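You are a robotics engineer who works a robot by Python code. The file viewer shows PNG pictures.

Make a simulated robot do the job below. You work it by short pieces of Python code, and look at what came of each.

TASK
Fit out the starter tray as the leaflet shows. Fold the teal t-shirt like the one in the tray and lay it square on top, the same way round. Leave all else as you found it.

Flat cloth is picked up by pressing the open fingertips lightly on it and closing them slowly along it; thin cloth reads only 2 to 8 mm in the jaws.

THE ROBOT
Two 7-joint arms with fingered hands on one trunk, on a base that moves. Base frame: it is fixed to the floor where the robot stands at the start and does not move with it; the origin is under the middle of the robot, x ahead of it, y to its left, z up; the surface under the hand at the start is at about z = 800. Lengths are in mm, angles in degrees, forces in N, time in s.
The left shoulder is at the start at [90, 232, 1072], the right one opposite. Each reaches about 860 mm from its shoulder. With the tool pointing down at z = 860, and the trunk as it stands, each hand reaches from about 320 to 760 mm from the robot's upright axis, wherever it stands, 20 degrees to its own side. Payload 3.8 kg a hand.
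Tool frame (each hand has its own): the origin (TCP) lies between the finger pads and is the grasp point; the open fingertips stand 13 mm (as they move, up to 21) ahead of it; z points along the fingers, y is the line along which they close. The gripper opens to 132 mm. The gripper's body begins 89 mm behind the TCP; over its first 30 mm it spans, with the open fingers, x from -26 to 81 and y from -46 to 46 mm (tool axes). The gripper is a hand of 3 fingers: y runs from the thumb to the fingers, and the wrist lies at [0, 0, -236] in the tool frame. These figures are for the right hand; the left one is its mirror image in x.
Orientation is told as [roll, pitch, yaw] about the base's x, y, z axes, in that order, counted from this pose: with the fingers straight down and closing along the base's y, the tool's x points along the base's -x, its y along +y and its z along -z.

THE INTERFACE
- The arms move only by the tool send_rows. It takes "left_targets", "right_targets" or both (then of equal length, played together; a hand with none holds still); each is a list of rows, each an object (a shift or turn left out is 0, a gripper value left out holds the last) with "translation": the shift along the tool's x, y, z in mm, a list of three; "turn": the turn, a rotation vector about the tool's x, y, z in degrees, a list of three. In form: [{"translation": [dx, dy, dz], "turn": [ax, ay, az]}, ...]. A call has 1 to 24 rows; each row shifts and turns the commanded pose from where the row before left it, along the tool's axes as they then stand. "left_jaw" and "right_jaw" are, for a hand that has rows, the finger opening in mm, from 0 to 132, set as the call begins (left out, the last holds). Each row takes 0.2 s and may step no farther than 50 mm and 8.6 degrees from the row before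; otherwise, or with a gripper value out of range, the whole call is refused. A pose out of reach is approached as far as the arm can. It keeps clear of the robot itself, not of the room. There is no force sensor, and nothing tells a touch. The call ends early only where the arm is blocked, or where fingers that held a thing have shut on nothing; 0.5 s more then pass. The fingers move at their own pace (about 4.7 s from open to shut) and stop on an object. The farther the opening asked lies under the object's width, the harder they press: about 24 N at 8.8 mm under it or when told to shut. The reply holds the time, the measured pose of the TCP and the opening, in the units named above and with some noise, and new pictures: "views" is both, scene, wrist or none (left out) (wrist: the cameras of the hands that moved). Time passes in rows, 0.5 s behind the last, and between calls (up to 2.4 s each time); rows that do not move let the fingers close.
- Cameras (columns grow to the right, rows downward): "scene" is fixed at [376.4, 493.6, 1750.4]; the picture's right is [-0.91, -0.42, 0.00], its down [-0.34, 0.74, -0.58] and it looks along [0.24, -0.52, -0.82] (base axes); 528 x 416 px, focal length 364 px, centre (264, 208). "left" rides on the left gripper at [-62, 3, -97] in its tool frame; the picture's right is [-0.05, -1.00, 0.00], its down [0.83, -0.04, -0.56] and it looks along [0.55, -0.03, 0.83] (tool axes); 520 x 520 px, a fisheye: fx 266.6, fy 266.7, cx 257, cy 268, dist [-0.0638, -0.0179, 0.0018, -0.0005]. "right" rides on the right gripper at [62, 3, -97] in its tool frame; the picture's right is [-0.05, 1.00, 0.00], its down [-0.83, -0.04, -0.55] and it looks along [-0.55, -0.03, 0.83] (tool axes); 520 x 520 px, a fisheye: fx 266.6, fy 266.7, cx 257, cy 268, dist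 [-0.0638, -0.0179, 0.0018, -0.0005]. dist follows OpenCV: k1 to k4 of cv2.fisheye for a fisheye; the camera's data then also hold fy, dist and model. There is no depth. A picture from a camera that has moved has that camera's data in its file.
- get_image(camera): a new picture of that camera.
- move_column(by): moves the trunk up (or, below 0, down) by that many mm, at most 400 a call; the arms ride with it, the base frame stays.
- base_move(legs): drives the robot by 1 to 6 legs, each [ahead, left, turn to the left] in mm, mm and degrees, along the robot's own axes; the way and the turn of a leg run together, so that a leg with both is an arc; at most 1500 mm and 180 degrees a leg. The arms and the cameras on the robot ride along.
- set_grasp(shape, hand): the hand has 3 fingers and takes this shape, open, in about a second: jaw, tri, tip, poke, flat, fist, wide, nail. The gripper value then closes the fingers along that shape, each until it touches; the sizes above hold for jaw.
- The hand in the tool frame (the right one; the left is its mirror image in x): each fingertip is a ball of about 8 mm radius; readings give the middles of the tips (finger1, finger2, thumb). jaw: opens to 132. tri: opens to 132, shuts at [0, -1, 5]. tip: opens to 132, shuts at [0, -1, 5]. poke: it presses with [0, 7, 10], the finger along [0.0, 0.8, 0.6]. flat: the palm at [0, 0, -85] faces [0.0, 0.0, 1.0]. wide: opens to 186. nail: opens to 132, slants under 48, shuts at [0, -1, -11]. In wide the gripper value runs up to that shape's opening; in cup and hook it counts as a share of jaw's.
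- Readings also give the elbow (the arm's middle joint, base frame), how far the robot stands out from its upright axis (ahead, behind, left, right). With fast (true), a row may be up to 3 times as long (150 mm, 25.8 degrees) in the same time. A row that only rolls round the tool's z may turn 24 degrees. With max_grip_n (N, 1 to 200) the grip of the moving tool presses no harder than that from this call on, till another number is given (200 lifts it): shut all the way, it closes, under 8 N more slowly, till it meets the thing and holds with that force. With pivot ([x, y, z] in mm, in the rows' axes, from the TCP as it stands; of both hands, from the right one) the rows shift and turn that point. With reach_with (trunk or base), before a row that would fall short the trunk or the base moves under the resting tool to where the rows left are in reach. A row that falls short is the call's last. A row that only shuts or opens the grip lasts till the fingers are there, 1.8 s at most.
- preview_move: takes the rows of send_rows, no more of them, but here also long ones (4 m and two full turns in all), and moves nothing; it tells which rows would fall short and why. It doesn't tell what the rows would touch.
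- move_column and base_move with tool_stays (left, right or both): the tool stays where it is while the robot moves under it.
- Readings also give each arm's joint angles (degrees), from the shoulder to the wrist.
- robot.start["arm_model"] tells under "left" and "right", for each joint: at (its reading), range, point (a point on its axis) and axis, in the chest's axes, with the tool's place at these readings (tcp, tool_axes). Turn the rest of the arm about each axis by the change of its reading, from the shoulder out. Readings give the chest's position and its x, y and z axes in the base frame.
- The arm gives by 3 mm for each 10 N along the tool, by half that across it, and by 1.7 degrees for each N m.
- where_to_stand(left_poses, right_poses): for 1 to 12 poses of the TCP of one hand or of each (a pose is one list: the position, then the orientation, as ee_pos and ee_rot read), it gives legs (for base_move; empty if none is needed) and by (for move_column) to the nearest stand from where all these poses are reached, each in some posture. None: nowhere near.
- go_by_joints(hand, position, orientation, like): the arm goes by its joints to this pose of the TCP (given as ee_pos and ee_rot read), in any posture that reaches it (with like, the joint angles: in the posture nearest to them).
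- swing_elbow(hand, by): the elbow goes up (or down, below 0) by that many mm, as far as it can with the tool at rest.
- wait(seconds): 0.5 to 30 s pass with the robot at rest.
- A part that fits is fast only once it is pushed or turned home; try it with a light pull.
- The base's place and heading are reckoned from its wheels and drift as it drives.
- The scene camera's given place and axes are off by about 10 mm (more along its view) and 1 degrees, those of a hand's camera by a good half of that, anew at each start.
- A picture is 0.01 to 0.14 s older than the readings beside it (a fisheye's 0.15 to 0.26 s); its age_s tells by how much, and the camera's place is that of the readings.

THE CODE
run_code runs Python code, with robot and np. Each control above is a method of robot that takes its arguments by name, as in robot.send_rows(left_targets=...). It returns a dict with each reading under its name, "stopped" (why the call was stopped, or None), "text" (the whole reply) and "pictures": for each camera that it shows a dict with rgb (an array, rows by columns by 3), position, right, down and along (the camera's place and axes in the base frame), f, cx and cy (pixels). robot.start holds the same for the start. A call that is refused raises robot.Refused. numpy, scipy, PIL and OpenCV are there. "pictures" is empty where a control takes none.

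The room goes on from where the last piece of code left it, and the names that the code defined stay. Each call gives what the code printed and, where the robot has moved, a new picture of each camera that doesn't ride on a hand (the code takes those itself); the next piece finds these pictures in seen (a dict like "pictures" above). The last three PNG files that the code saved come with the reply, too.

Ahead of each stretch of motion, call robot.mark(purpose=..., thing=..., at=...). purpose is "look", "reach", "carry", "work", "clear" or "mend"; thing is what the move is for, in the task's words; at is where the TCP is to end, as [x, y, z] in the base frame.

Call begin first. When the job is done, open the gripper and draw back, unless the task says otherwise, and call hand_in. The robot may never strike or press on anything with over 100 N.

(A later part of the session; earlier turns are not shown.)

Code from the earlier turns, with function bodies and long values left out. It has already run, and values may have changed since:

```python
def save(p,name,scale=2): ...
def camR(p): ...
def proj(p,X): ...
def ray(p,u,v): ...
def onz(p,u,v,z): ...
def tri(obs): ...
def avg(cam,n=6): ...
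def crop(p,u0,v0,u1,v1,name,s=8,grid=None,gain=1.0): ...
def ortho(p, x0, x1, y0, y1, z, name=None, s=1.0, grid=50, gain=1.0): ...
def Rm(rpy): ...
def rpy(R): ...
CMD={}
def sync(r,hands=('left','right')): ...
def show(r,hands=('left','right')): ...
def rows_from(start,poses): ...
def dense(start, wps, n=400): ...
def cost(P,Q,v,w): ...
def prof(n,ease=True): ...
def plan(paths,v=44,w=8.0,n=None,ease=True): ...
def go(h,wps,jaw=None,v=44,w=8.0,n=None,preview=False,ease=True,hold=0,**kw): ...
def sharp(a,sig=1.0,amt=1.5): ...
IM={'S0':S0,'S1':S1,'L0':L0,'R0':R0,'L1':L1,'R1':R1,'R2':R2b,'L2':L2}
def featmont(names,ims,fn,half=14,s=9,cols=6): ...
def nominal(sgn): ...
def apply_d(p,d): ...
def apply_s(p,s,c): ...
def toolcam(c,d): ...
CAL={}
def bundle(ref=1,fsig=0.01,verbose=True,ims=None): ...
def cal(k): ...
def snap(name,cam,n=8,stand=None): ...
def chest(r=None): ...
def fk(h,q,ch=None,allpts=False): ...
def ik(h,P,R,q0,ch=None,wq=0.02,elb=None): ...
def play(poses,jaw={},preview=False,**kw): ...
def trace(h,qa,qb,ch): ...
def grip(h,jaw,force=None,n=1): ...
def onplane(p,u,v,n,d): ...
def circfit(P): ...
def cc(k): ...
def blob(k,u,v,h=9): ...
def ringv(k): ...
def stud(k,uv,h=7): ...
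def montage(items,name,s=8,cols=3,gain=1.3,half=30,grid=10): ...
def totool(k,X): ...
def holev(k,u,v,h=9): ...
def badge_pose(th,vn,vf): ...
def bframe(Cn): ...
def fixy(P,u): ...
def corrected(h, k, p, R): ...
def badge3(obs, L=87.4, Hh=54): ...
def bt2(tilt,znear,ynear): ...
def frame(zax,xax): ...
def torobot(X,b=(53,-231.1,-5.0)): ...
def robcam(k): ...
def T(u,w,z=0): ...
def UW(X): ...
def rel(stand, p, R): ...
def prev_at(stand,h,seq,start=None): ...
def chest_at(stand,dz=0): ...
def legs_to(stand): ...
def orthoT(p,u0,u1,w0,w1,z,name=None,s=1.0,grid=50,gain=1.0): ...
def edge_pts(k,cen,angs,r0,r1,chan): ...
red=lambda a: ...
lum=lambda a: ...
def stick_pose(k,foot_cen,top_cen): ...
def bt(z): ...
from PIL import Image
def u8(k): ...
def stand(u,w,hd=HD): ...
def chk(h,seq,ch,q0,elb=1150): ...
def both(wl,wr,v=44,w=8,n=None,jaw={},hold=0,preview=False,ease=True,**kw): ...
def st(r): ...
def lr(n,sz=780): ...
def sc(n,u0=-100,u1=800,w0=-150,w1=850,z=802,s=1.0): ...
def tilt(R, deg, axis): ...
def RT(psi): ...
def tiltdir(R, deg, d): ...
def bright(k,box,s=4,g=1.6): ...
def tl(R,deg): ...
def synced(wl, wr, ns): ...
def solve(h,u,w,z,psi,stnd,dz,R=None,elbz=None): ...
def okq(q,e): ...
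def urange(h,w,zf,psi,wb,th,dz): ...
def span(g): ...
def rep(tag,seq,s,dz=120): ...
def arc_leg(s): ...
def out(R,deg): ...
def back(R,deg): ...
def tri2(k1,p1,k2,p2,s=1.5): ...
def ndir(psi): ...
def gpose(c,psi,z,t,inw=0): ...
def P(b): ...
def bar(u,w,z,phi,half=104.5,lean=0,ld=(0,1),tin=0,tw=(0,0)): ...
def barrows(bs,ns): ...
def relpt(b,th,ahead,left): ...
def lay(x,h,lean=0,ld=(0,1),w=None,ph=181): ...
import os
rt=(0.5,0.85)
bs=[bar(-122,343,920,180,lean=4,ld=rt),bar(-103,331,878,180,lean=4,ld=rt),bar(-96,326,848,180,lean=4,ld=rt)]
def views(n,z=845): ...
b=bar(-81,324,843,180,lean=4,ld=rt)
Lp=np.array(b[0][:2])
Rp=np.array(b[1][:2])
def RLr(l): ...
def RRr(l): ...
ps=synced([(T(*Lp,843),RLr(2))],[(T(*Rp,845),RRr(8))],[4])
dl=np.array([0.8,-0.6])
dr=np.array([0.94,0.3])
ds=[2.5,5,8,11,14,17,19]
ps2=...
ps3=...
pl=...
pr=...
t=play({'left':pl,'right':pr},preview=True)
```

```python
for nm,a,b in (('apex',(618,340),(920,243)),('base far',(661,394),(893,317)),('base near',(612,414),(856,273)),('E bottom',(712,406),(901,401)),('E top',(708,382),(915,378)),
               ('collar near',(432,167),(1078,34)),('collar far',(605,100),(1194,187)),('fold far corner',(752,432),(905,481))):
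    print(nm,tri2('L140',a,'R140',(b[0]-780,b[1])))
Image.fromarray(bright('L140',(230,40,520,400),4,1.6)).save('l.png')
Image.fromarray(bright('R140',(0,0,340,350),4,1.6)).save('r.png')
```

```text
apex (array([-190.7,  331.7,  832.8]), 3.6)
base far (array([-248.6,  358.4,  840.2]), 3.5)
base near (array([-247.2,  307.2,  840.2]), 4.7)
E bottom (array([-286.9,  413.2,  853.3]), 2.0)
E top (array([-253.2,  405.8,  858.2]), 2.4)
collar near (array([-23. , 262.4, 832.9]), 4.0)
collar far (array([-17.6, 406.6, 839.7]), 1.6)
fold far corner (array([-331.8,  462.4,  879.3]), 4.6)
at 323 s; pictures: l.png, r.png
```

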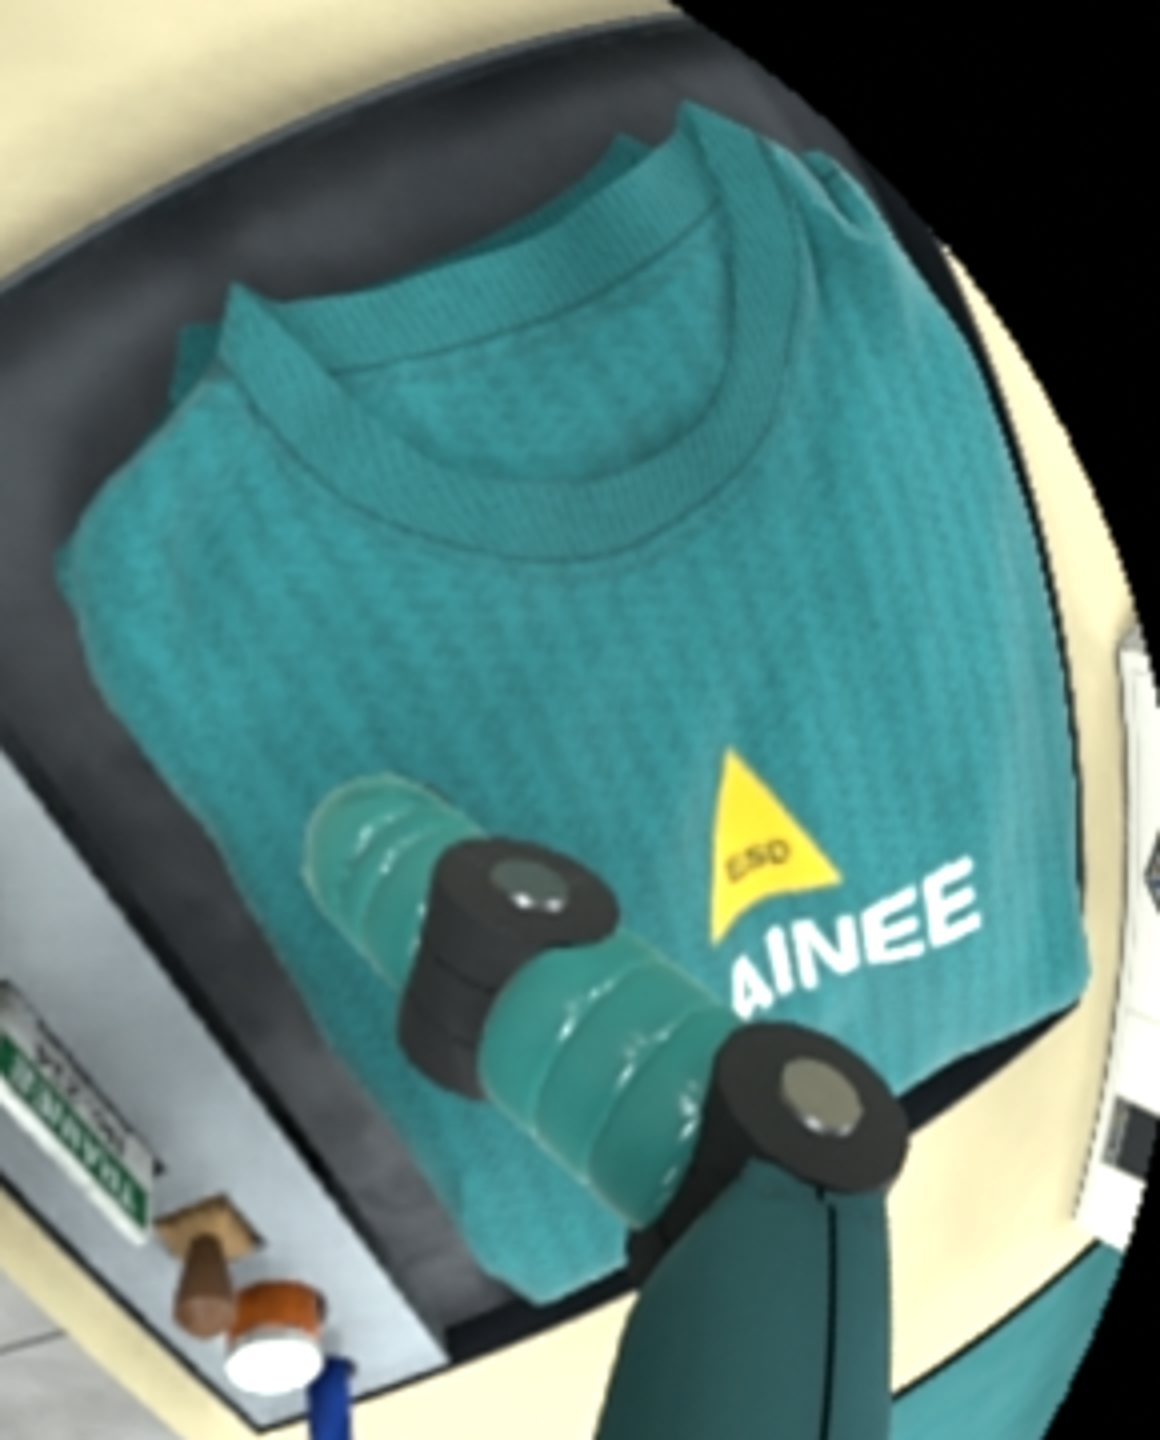

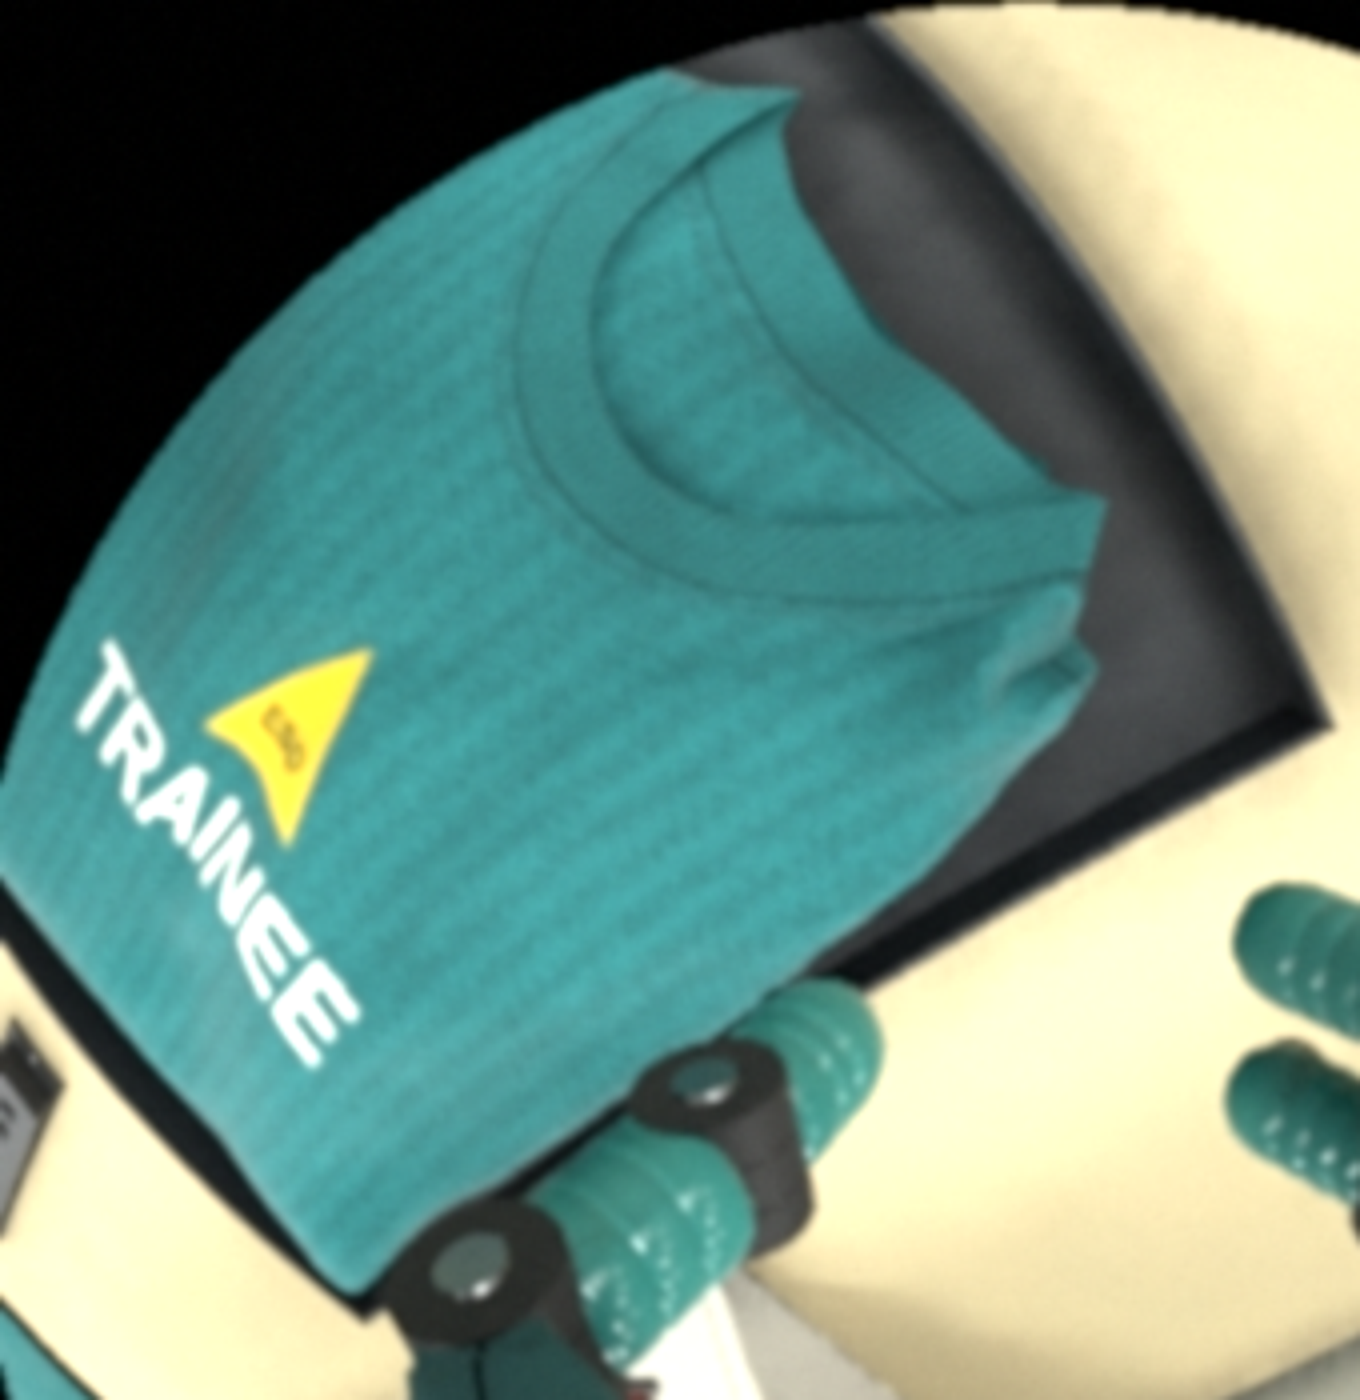

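```python
cs=apply_d(IM['S140'],CAL['c']['S'])
print('scene far',[ (z,np.round(UW(onz(cs,282.4,123.4,z))).tolist()) for z in (830,845,860,875,890)])
print('scene near',[ (z,np.round(UW(onz(cs,352,152.5,z))).tolist()) for z in (830,845,860,875,890)])
print('scene E',[ (z,np.round(UW(onz(cs,290,143.3,z))).tolist()) for z in (845,860)])
for k,px in (('L140',(230+1085/4,40+995/4)),('R140',(350/4,1292/4))):
    print(k,[ (z,np.round(UW(onz(cc(k),*px,z))).tolist()) for z in (830,845,860,875,890)])
print('L near',[ (z,np.round(UW(onz(cc('L140'),230+540/4,40+1302/4,z))).tolist()) for z in (830,845,860,875,890)])
print('R fold mid',[ (z,np.round(UW(onz(cc('R140'),215/4,1125/4,z))).tolist()) for z in (830,845,860,875,890)])
print('L fold mid',[ (z,np.round(UW(onz(cc('L140'),230+920/4,40+1075/4,z))).tolist()) for z in (830,845,860,875,890)])
```

```text
scene far [(830, [-385.0, 475.0]), (845, [-371.0, 467.0]), (860, [-356.0, 459.0]), (875, [-342.0, 452.0]), (890, [-327.0, 444.0])]
scene near [(830, [-387.0, 203.0]), (845, [-373.0, 199.0]), (860, [-358.0, 196.0]), (875, [-344.0, 192.0]), (890, [-329.0, 189.0])]
scene E [(845, [-300.0, 396.0]), (860, [-287.0, 389.0])]
L140 [(830, [-399.0, 512.0]), (845, [-378.0, 496.0]), (860, [-357.0, 481.0]), (875, [-335.0, 465.0]), (890, [-314.0, 450.0])]
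R140 [(830, [-398.0, 496.0]), (845, [-378.0, 488.0]), (860, [-359.0, 480.0]), (875, [-339.0, 472.0]), (890, [-319.0, 464.0])]
L near [(830, [-390.0, 208.0]), (845, [-369.0, 210.0]), (860, [-349.0, 212.0]), (875, [-328.0, 215.0]), (890, [-307.0, 217.0])]
R fold mid [(830, [-378.0, 404.0]), (845, [-359.0, 401.0]), (860, [-341.0, 399.0]), (875, [-322.0, 396.0]), (890, [-304.0, 393.0])]
L fold mid [(830, [-371.0, 394.0]), (845, [-351.0, 386.0]), (860, [-332.0, 377.0]), (875, [-312.0, 368.0]), (890, [-293.0, 359.0])]
at 323 s; pictures: none, as the robot has not moved
```

```python
robot.mark(purpose='work',thing='teal t-shirt',at=[float(x) for x in T(-308,444,846)])
Rp_=RT(-6)
ps=plan({'right':[(T(-250,442,950),RT(-12)),(T(-306,444,885),Rp_)]},v=44,w=8)
ps['right']=list(ps['right'])+[(T(-308,444,z),Rp_) for z in (870,860,852,847,846)]
t=play(ps,preview=True)
if 'every row is in reach' in t['text']:
    r=play(ps,jaw={'right':64}); st(r)
lr(141)
```

```text
13 rows: every row is in reach
t 326.4 stopped None base [-194.5 -178.8] 8.1 chest z 1181.0
  left [-70.9 211.2 991.8] [5.0, -3.1, 48.9] dev [-0.1 -0.3 -0.2] open 42.9 [[-11.8, 28.3, 5.2], [11.9, 29.1, 5.0], [0.2, -30.2, 3.9]] q [102.  35. -78.  96. -82.  92.  32.]
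  right [-308.4  444.1  847.7] [0.2, 0.0, -12.8] dev [-0.4  0.1  1.7] open 63.3 [[12.0, 39.8, 5.8], [-11.7, 40.0, 4.6], [0.1, -41.1, 4.5]] q [ 78.  49. -73.  62.  87. -79. -40.]
at 326 s; pictures: scene, lr.png
```

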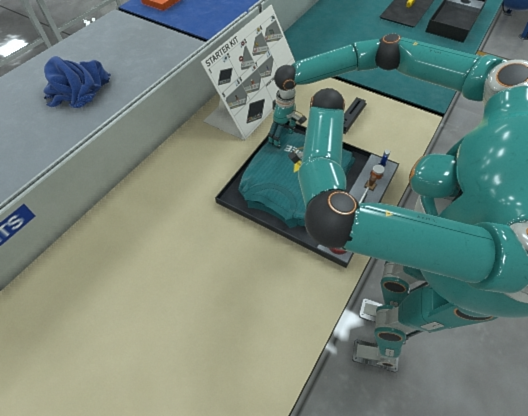

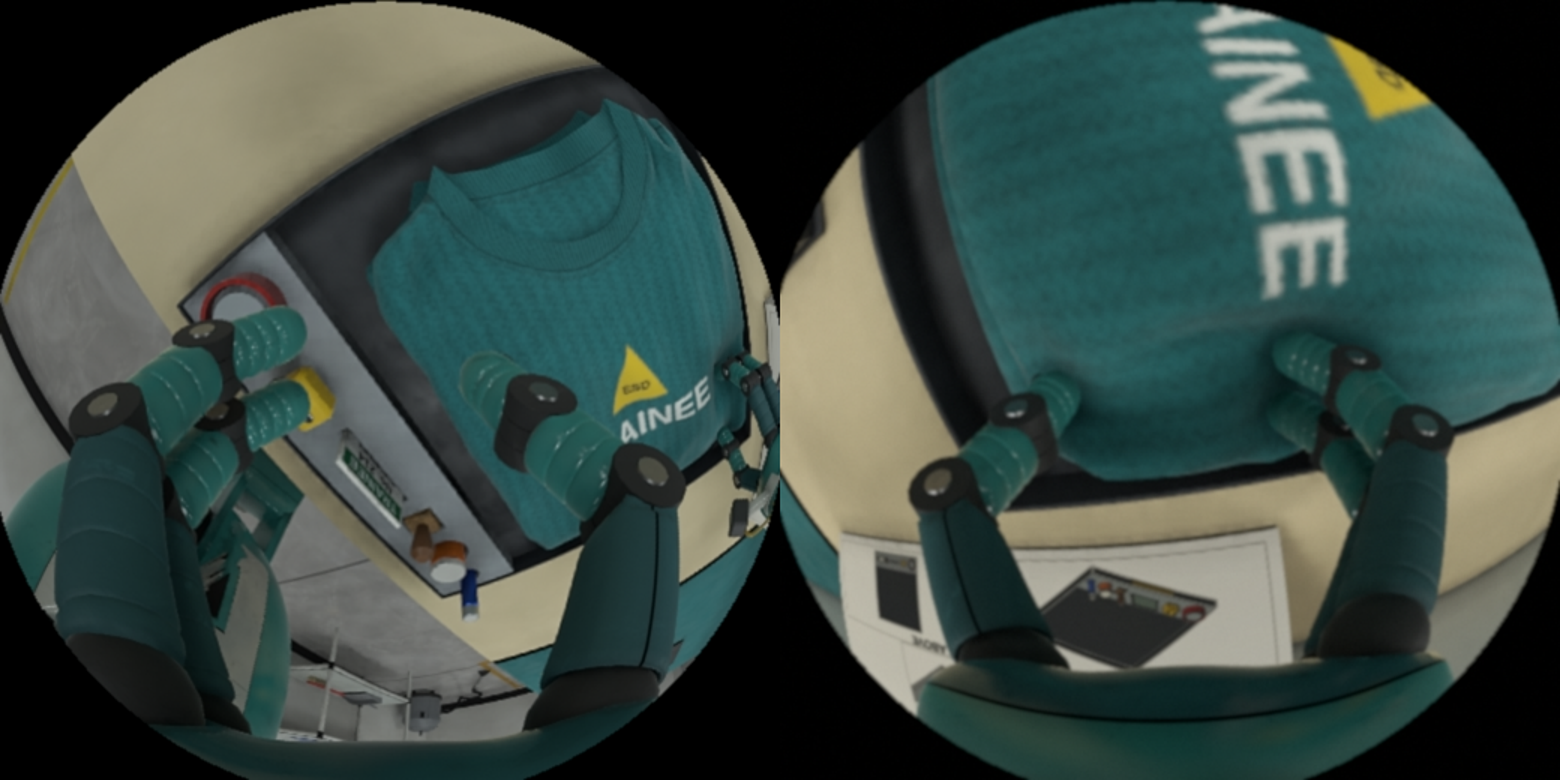

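```python
robot.mark(purpose='clear',thing='teal t-shirt',at=[float(x) for x in T(-400,260,1020)])
pr=[(T(-308,444,z),Rp_) for z in (856,875,905)]
r0=CMD['right']; CMD['right']=pr[-1]
ps=plan({'right':[(T(-330,400,985),RT(-14)),(T(-400,260,1020),RT(-30))],'left':[(T(20,190,1020),RT(70))]},v=40,w=6)
CMD['right']=r0
ps['right']=pr+list(ps['right']); ps['left']=[CMD['left']]*3+list(ps['left'])
for h in ps: ps[h]=ps[h]+[ps[h][-1]]
t=play(ps,preview=True)
if 'every row is in reach' in t['text']:
    r=play(ps,jaw={'left':100,'right':100}); st(r)
views(142,z=838)
```

```text
12 rows: every row is in reach
t 329.0 stopped None base [-194.5 -178.8] 8.1 chest z 1181.0
  left [  20.9  189.7 1020.2] [0.0, -0.2, 63.2] dev [ 0.9 -0.3  0.2] open 96.6 [[-12.6, 58.4, 5.0], [12.4, 57.4, 5.2], [-0.6, -58.9, 3.7]] q [ 98.  55. -74. 108. -80.  89.  39.]
  right [-400.1  258.9 1019.9] [0.0, -0.2, -37.1] dev [-0.1 -1.1 -0.1] open 101.1 [[12.0, 58.2, 4.8], [-12.0, 58.3, 4.8], [0.2, -59.1, 4.5]] q [ 82.  90. -64. 121. 102. -89.   6.]
at 329 s; pictures: scene, lr.png, s.png, oLR.png
```

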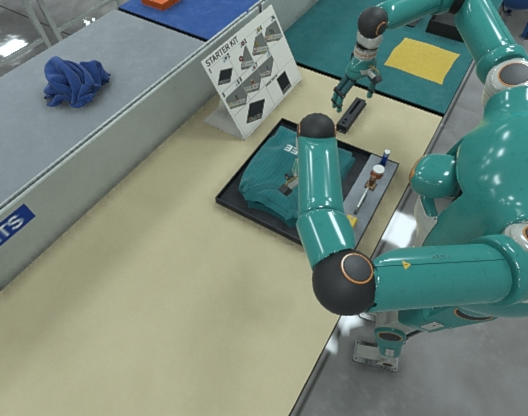

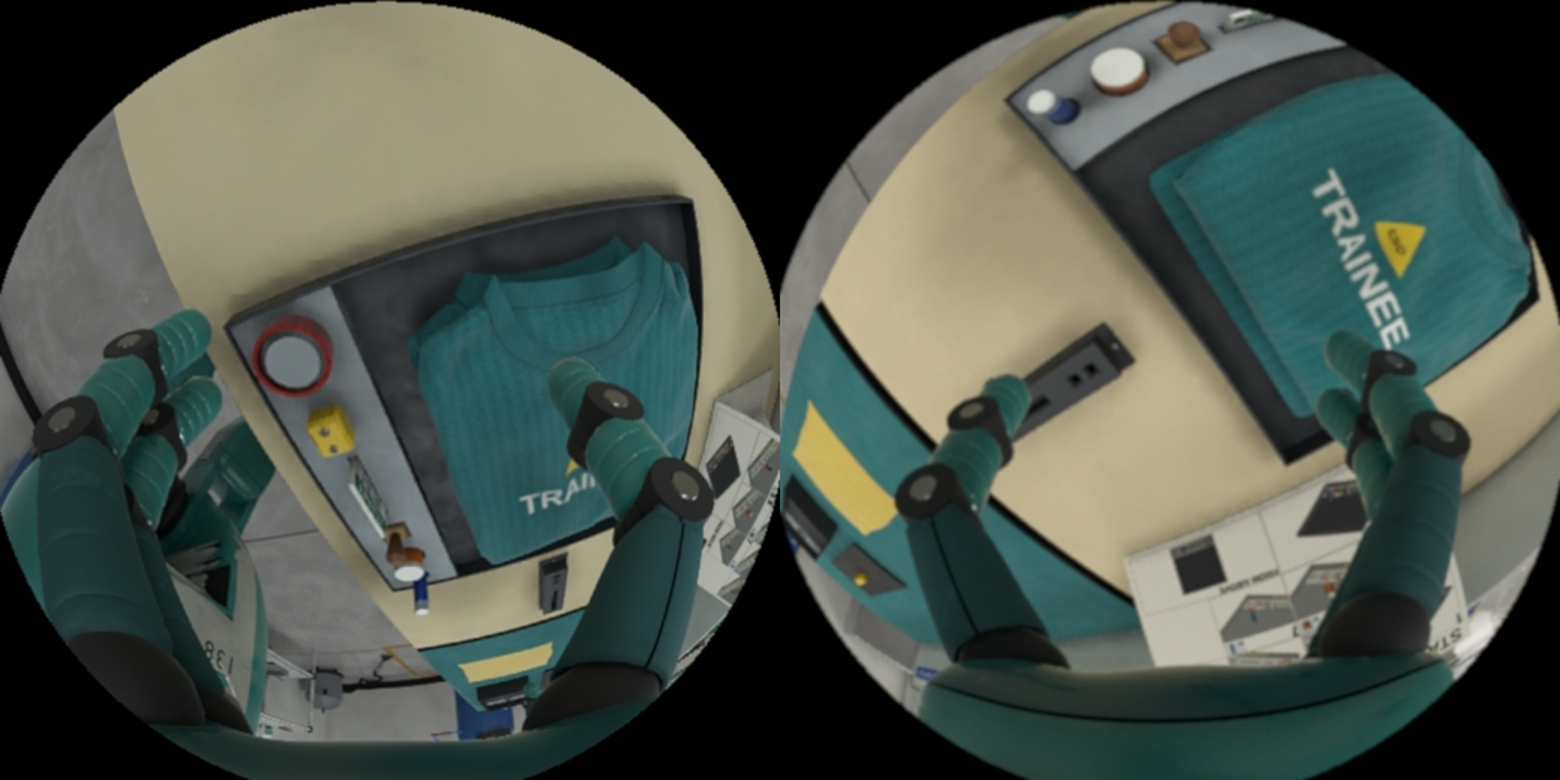

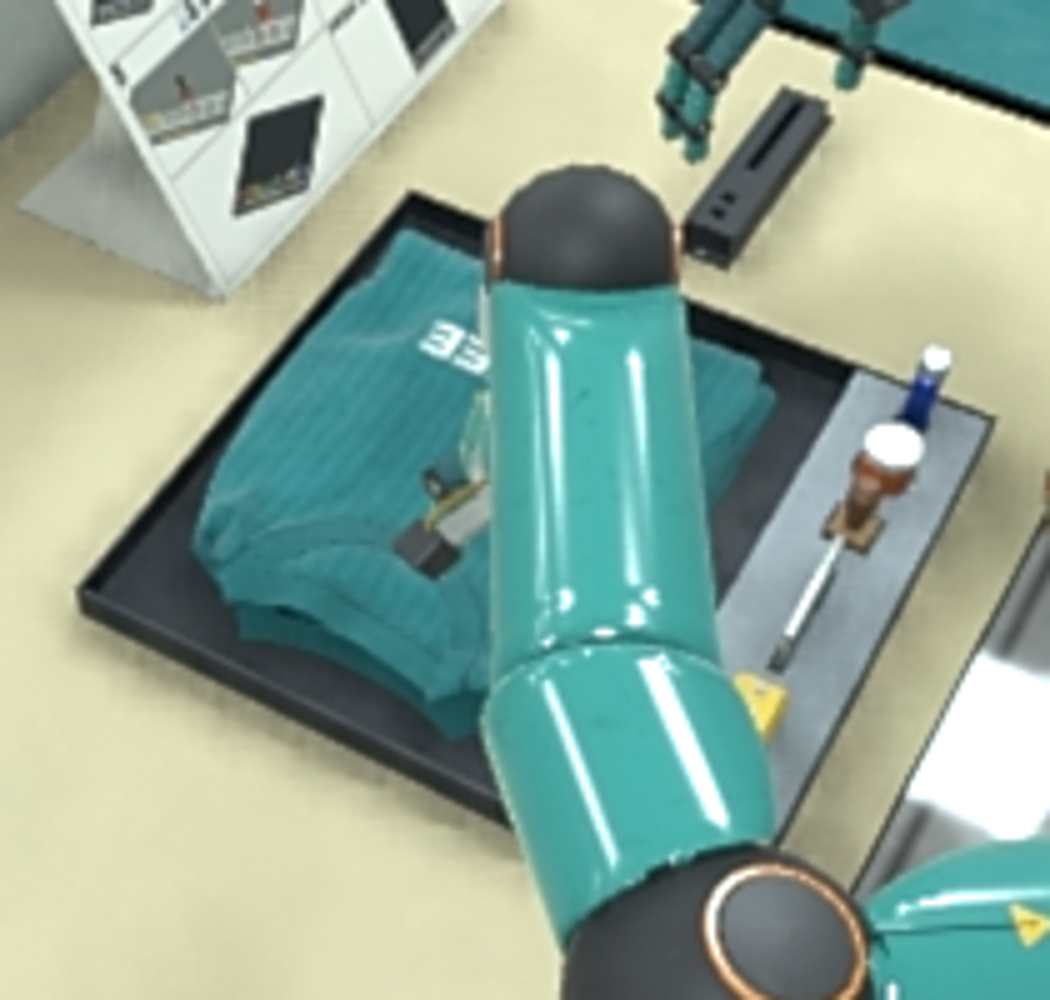

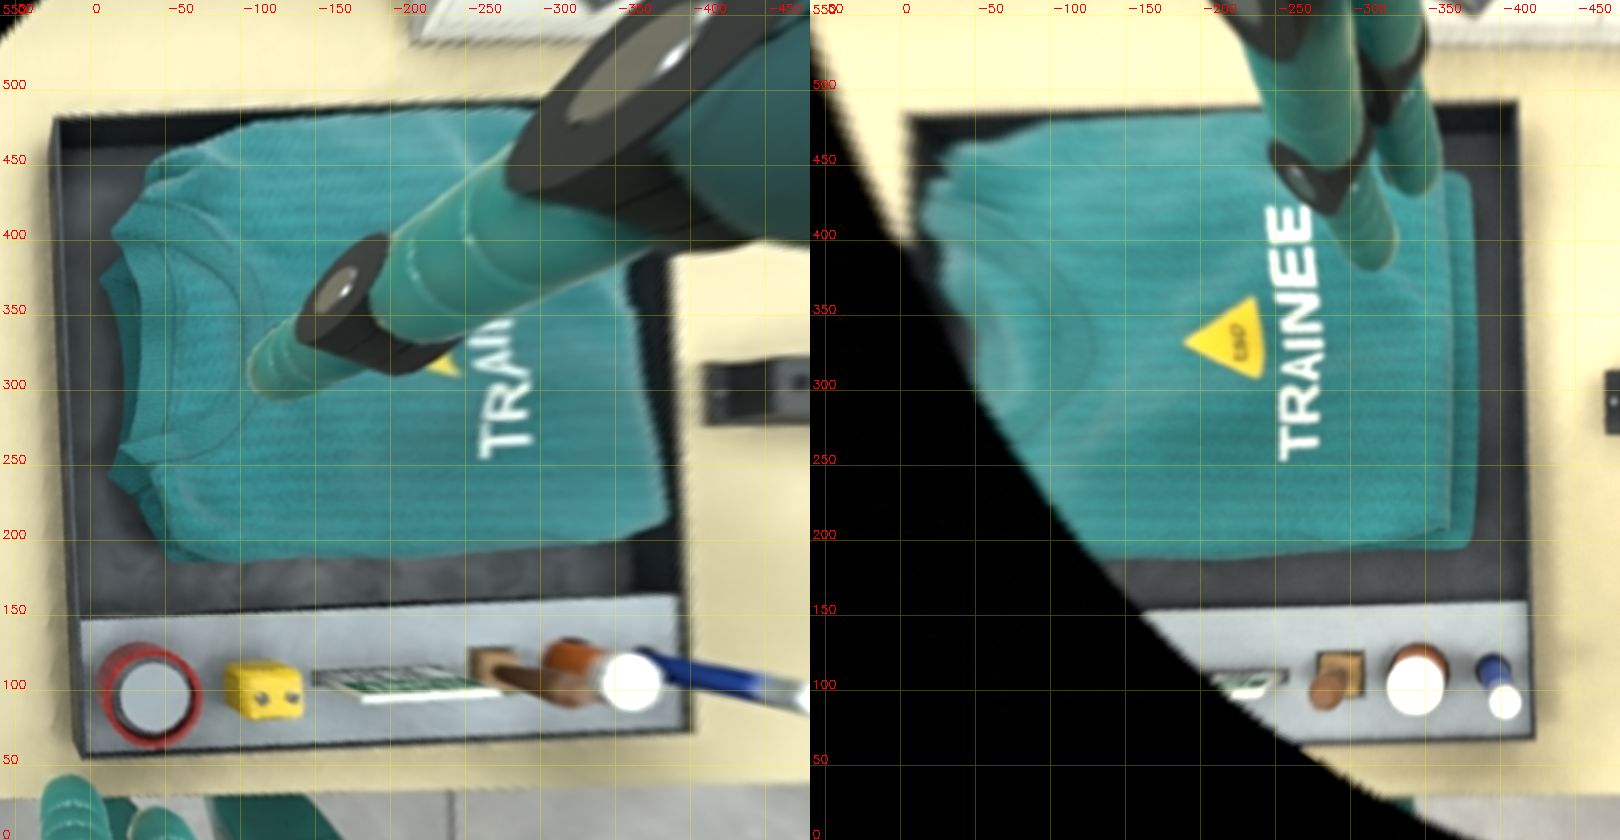

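```python
a=np.rot90(bright('R141',(30,340,360,450),5,1.15),2)
Image.fromarray(np.ascontiguousarray(a)).save('leaf.png')
Image.fromarray(np.ascontiguousarray(np.rot90(bright('R135',(150,150,410,390),5,1.15),2))).save('leaf2.png')
Image.fromarray(np.ascontiguousarray(np.rot90(bright('L140',(110,150,350,425),5,1.3),2))).save('strip.png')
```

```text
at 329 s; pictures: leaf.png, leaf2.png, strip.png
```

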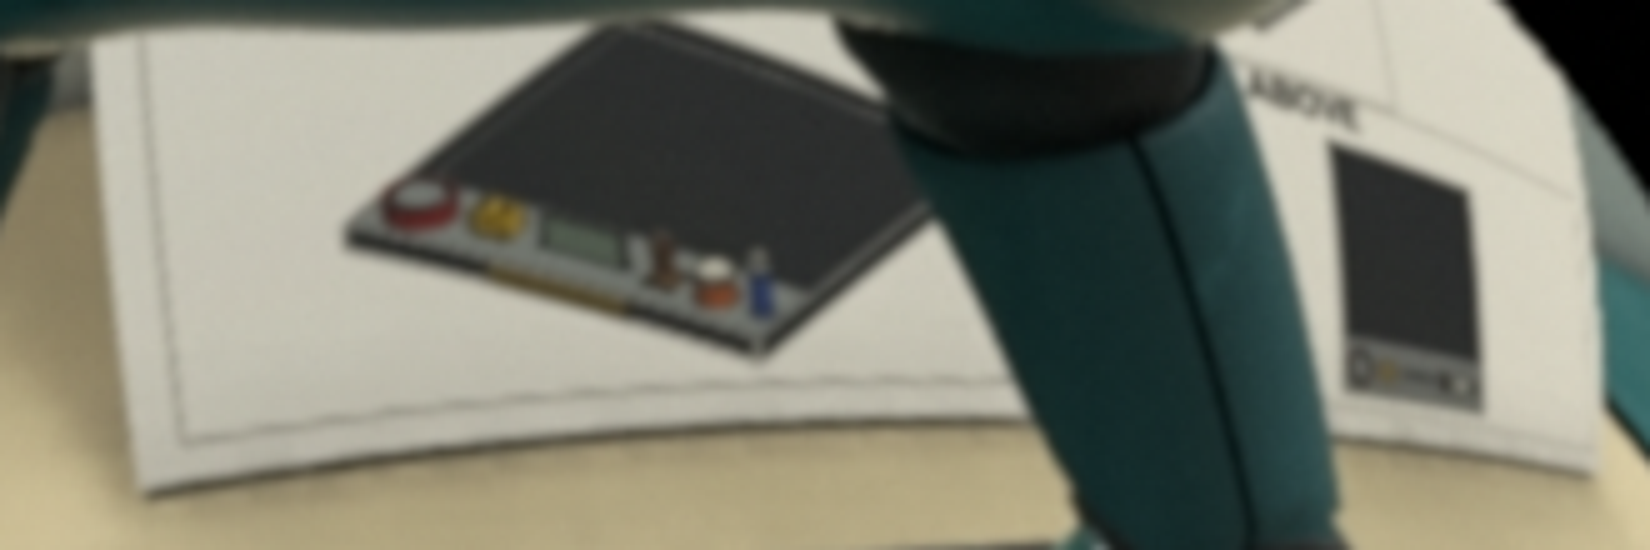

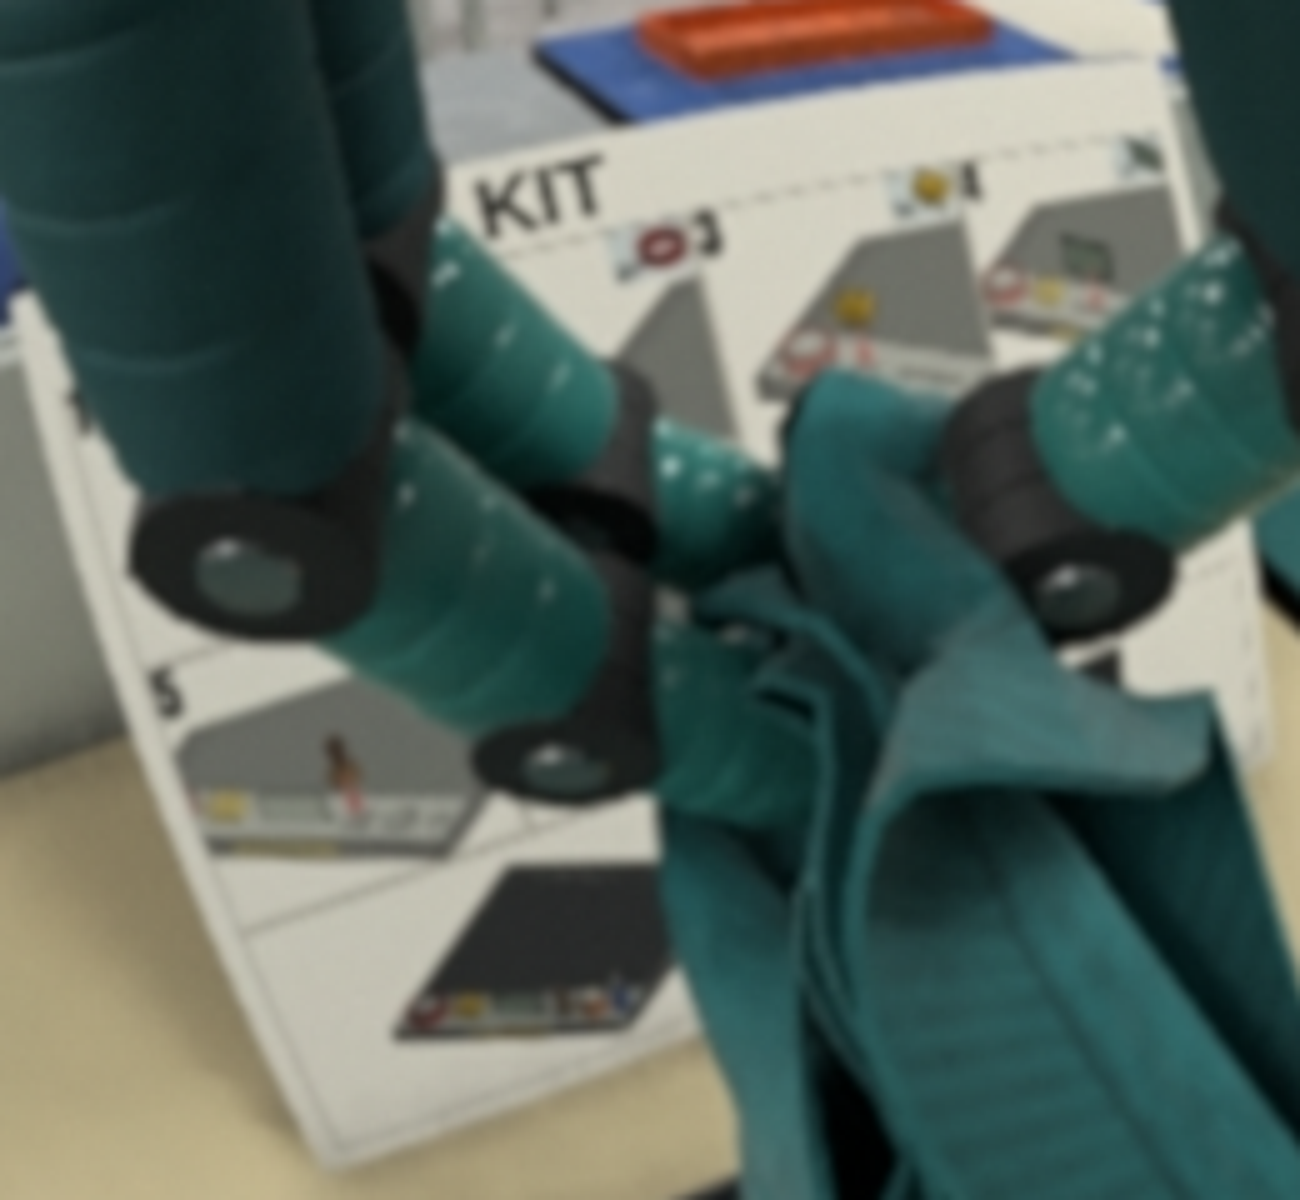

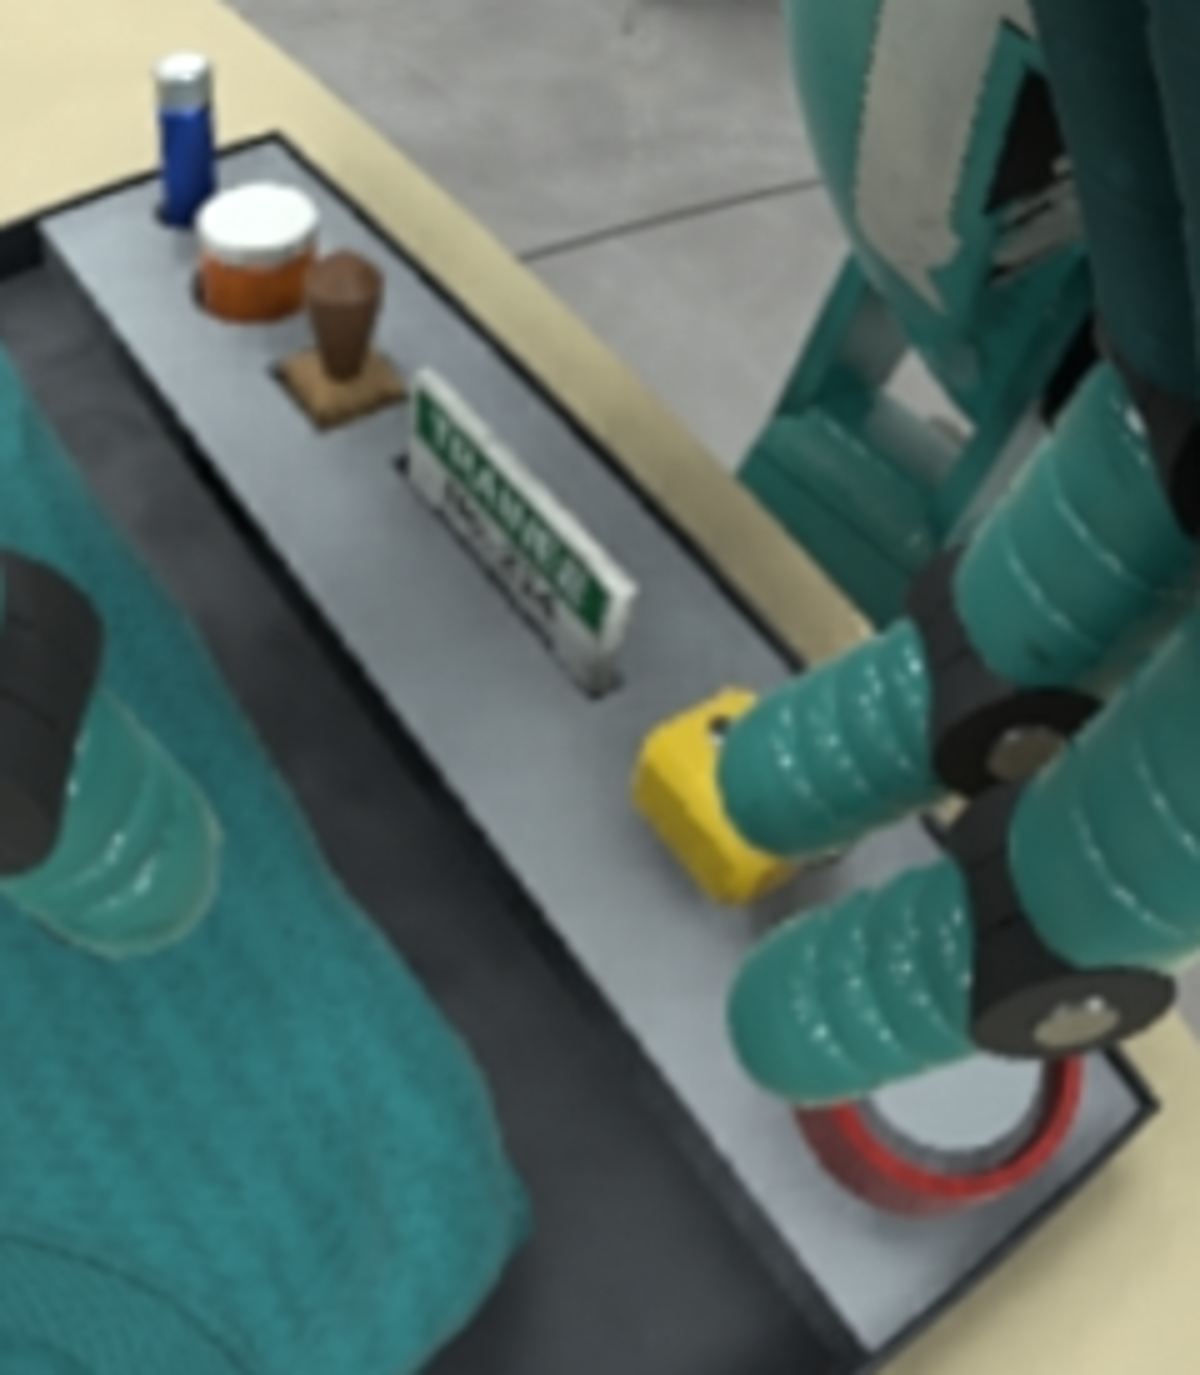

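```python
Bc=T(-200,100,845)
out_=[]
for k in IM:
    if k[0] in 'LR' and k[1:].isdigit() and (int(k[1:])>=33 if k[0]=='R' else int(k[1:])>=4):
        try: c=cc(k)
        except Exception as e: continue
        q=UW(np.array(c['position'])); 
        if q[1]<85:
            px=proj(c,np.array([Bc]))[0]
            if np.hypot(px[0]-257,px[1]-262)<245: out_.append((k,np.round(q),np.round(px),round(np.linalg.norm(np.array(c['position'])-Bc))))
for o in out_: print(o)
tiles=[]
for k,q,px,d in sorted(out_,key=lambda o:o[3])[:8]:
    x,y=int(np.clip(px[0],50,470)),int(np.clip(px[1],50,470))
    tiles.append(bright(k,(x-50,y-50,x+50,y+50),4,1.2))
while len(tiles)<8: tiles.append(np.zeros((400,400,3),'uint8'))
Image.fromarray(np.vstack([np.hstack(tiles[:4]),np.hstack(tiles[4:])])).save('m.png')
tiles=[u8(k) for k in ('R19','R20','R21','R22','R23','R24')]
Image.fromarray(np.vstack([np.hstack(tiles[:3]),np.hstack(tiles[3:])])).save('m2.png')
```

```text
('R35', array([-162.,   84.]), array([272., 220.]), 126)
('R36', array([-163.,   85.]), array([273., 225.]), 118)
('L8', array([659.,  60.]), array([256., 466.]), 879)
('L100', array([667.,  68.]), array([253., 494.]), 871)
('L101', array([666.,  68.]), array([253., 495.]), 869)
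('L102', array([666.,  68.]), array([253., 495.]), 868)
('L103', array([666.,  48.]), array([260., 489.]), 872)
('L104', array([ 666., -112.]), array([313., 485.]), 896)
('R104', array([175.,  17.]), array([331., 446.]), 398)
('R118', array([286.,  69.]), array([395., 392.]), 527)
('R126', array([195.,  74.]), array([110., 440.]), 408)
at 329 s; pictures: m.png, m2.png
```

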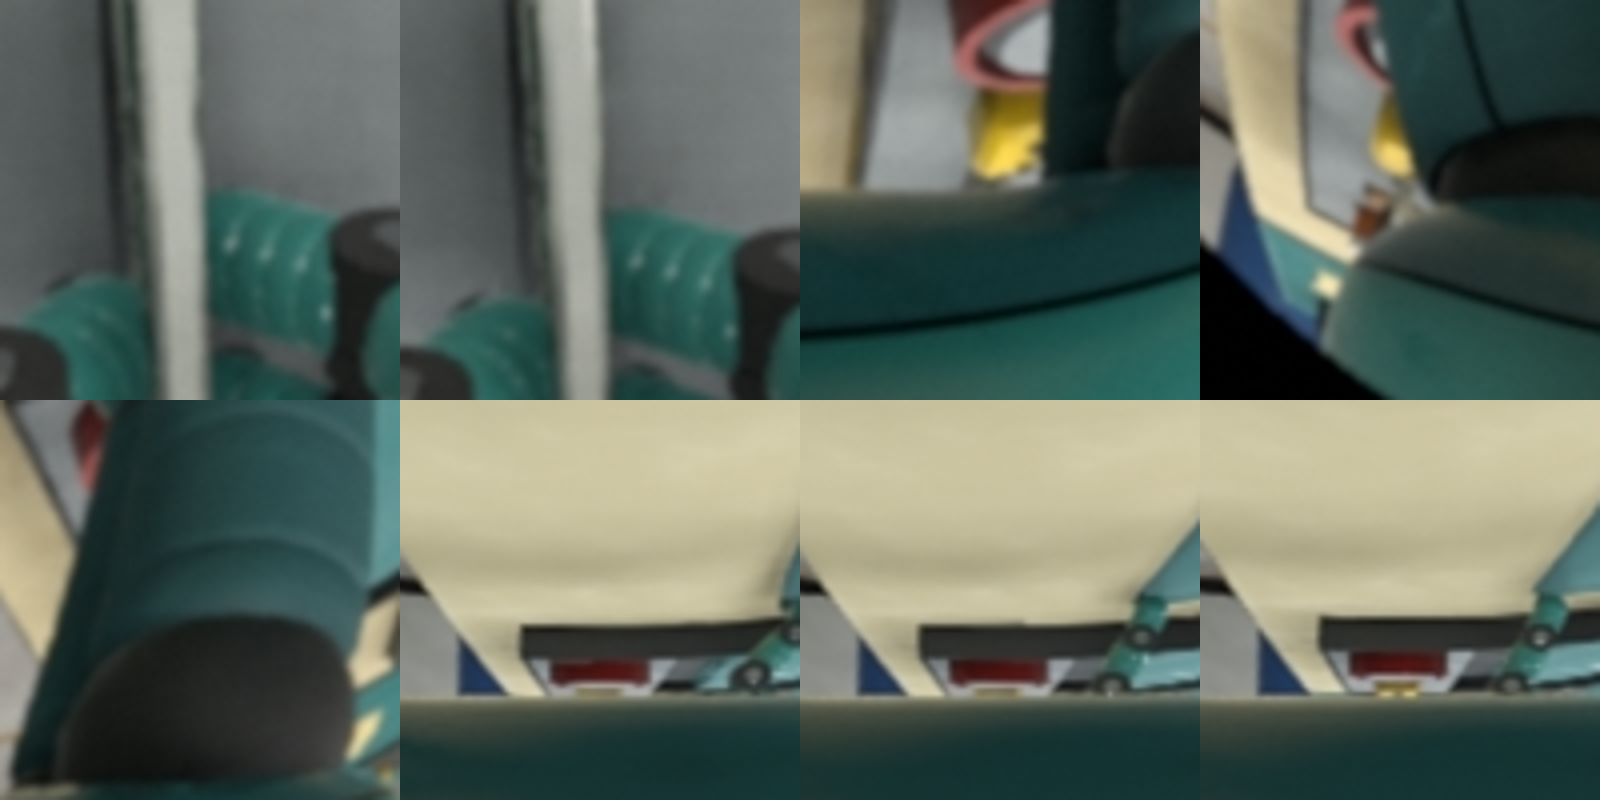

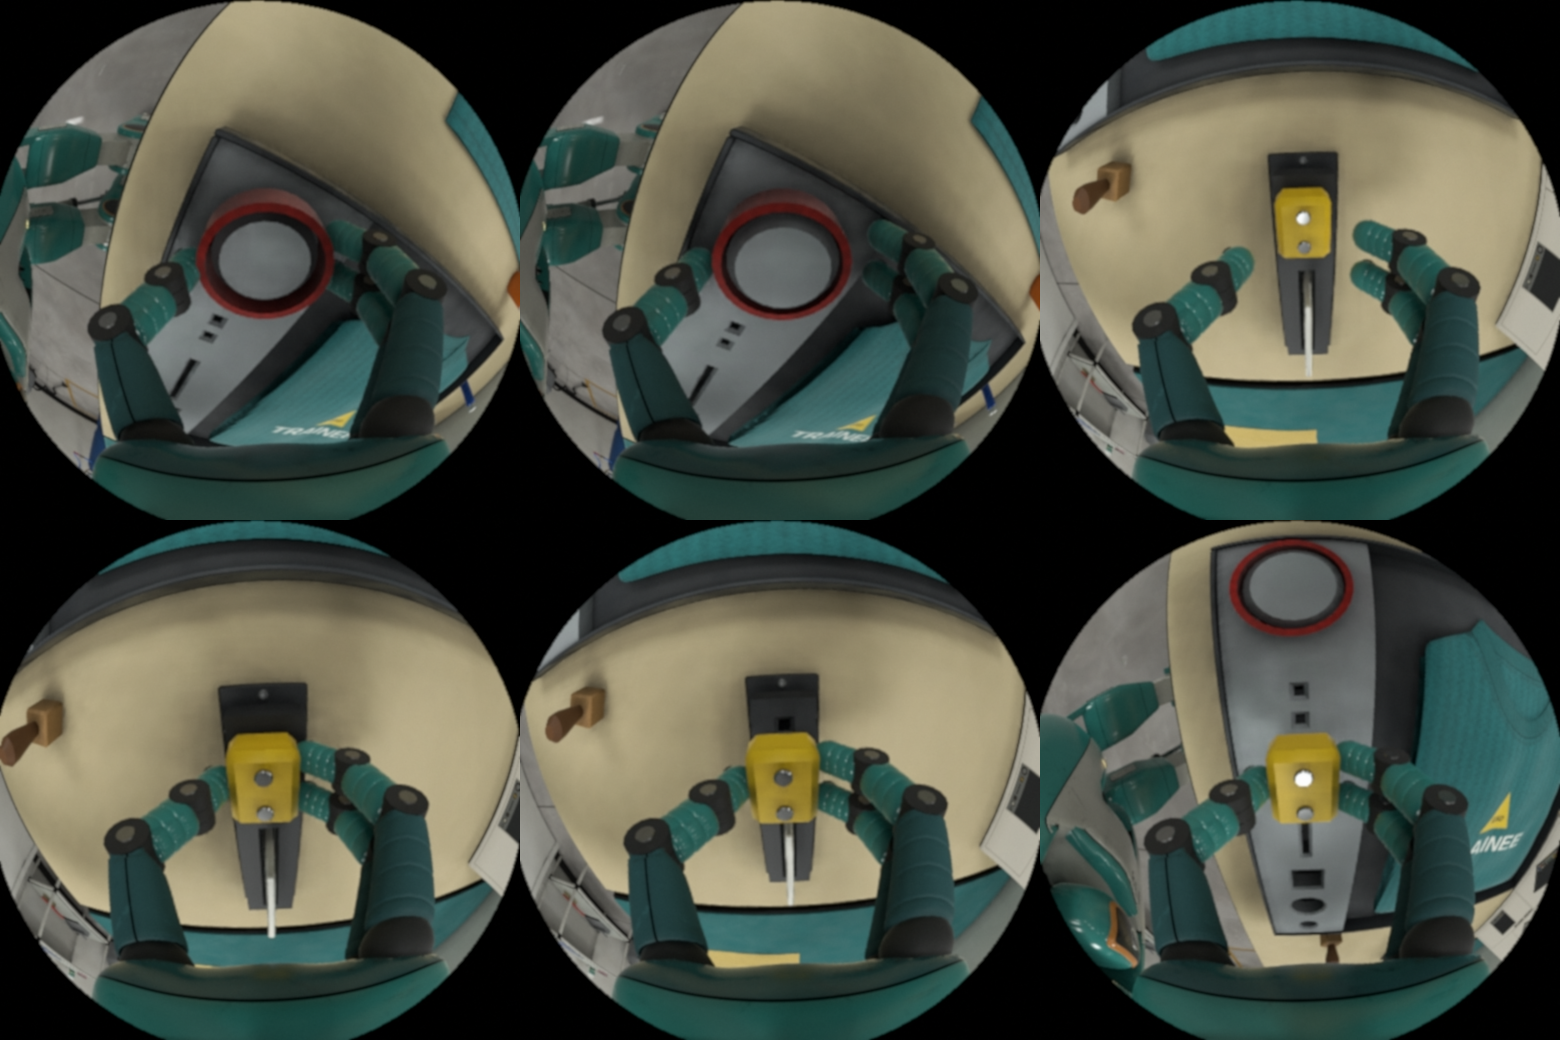

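Request:
hand_in()

```text
Handed in.
```

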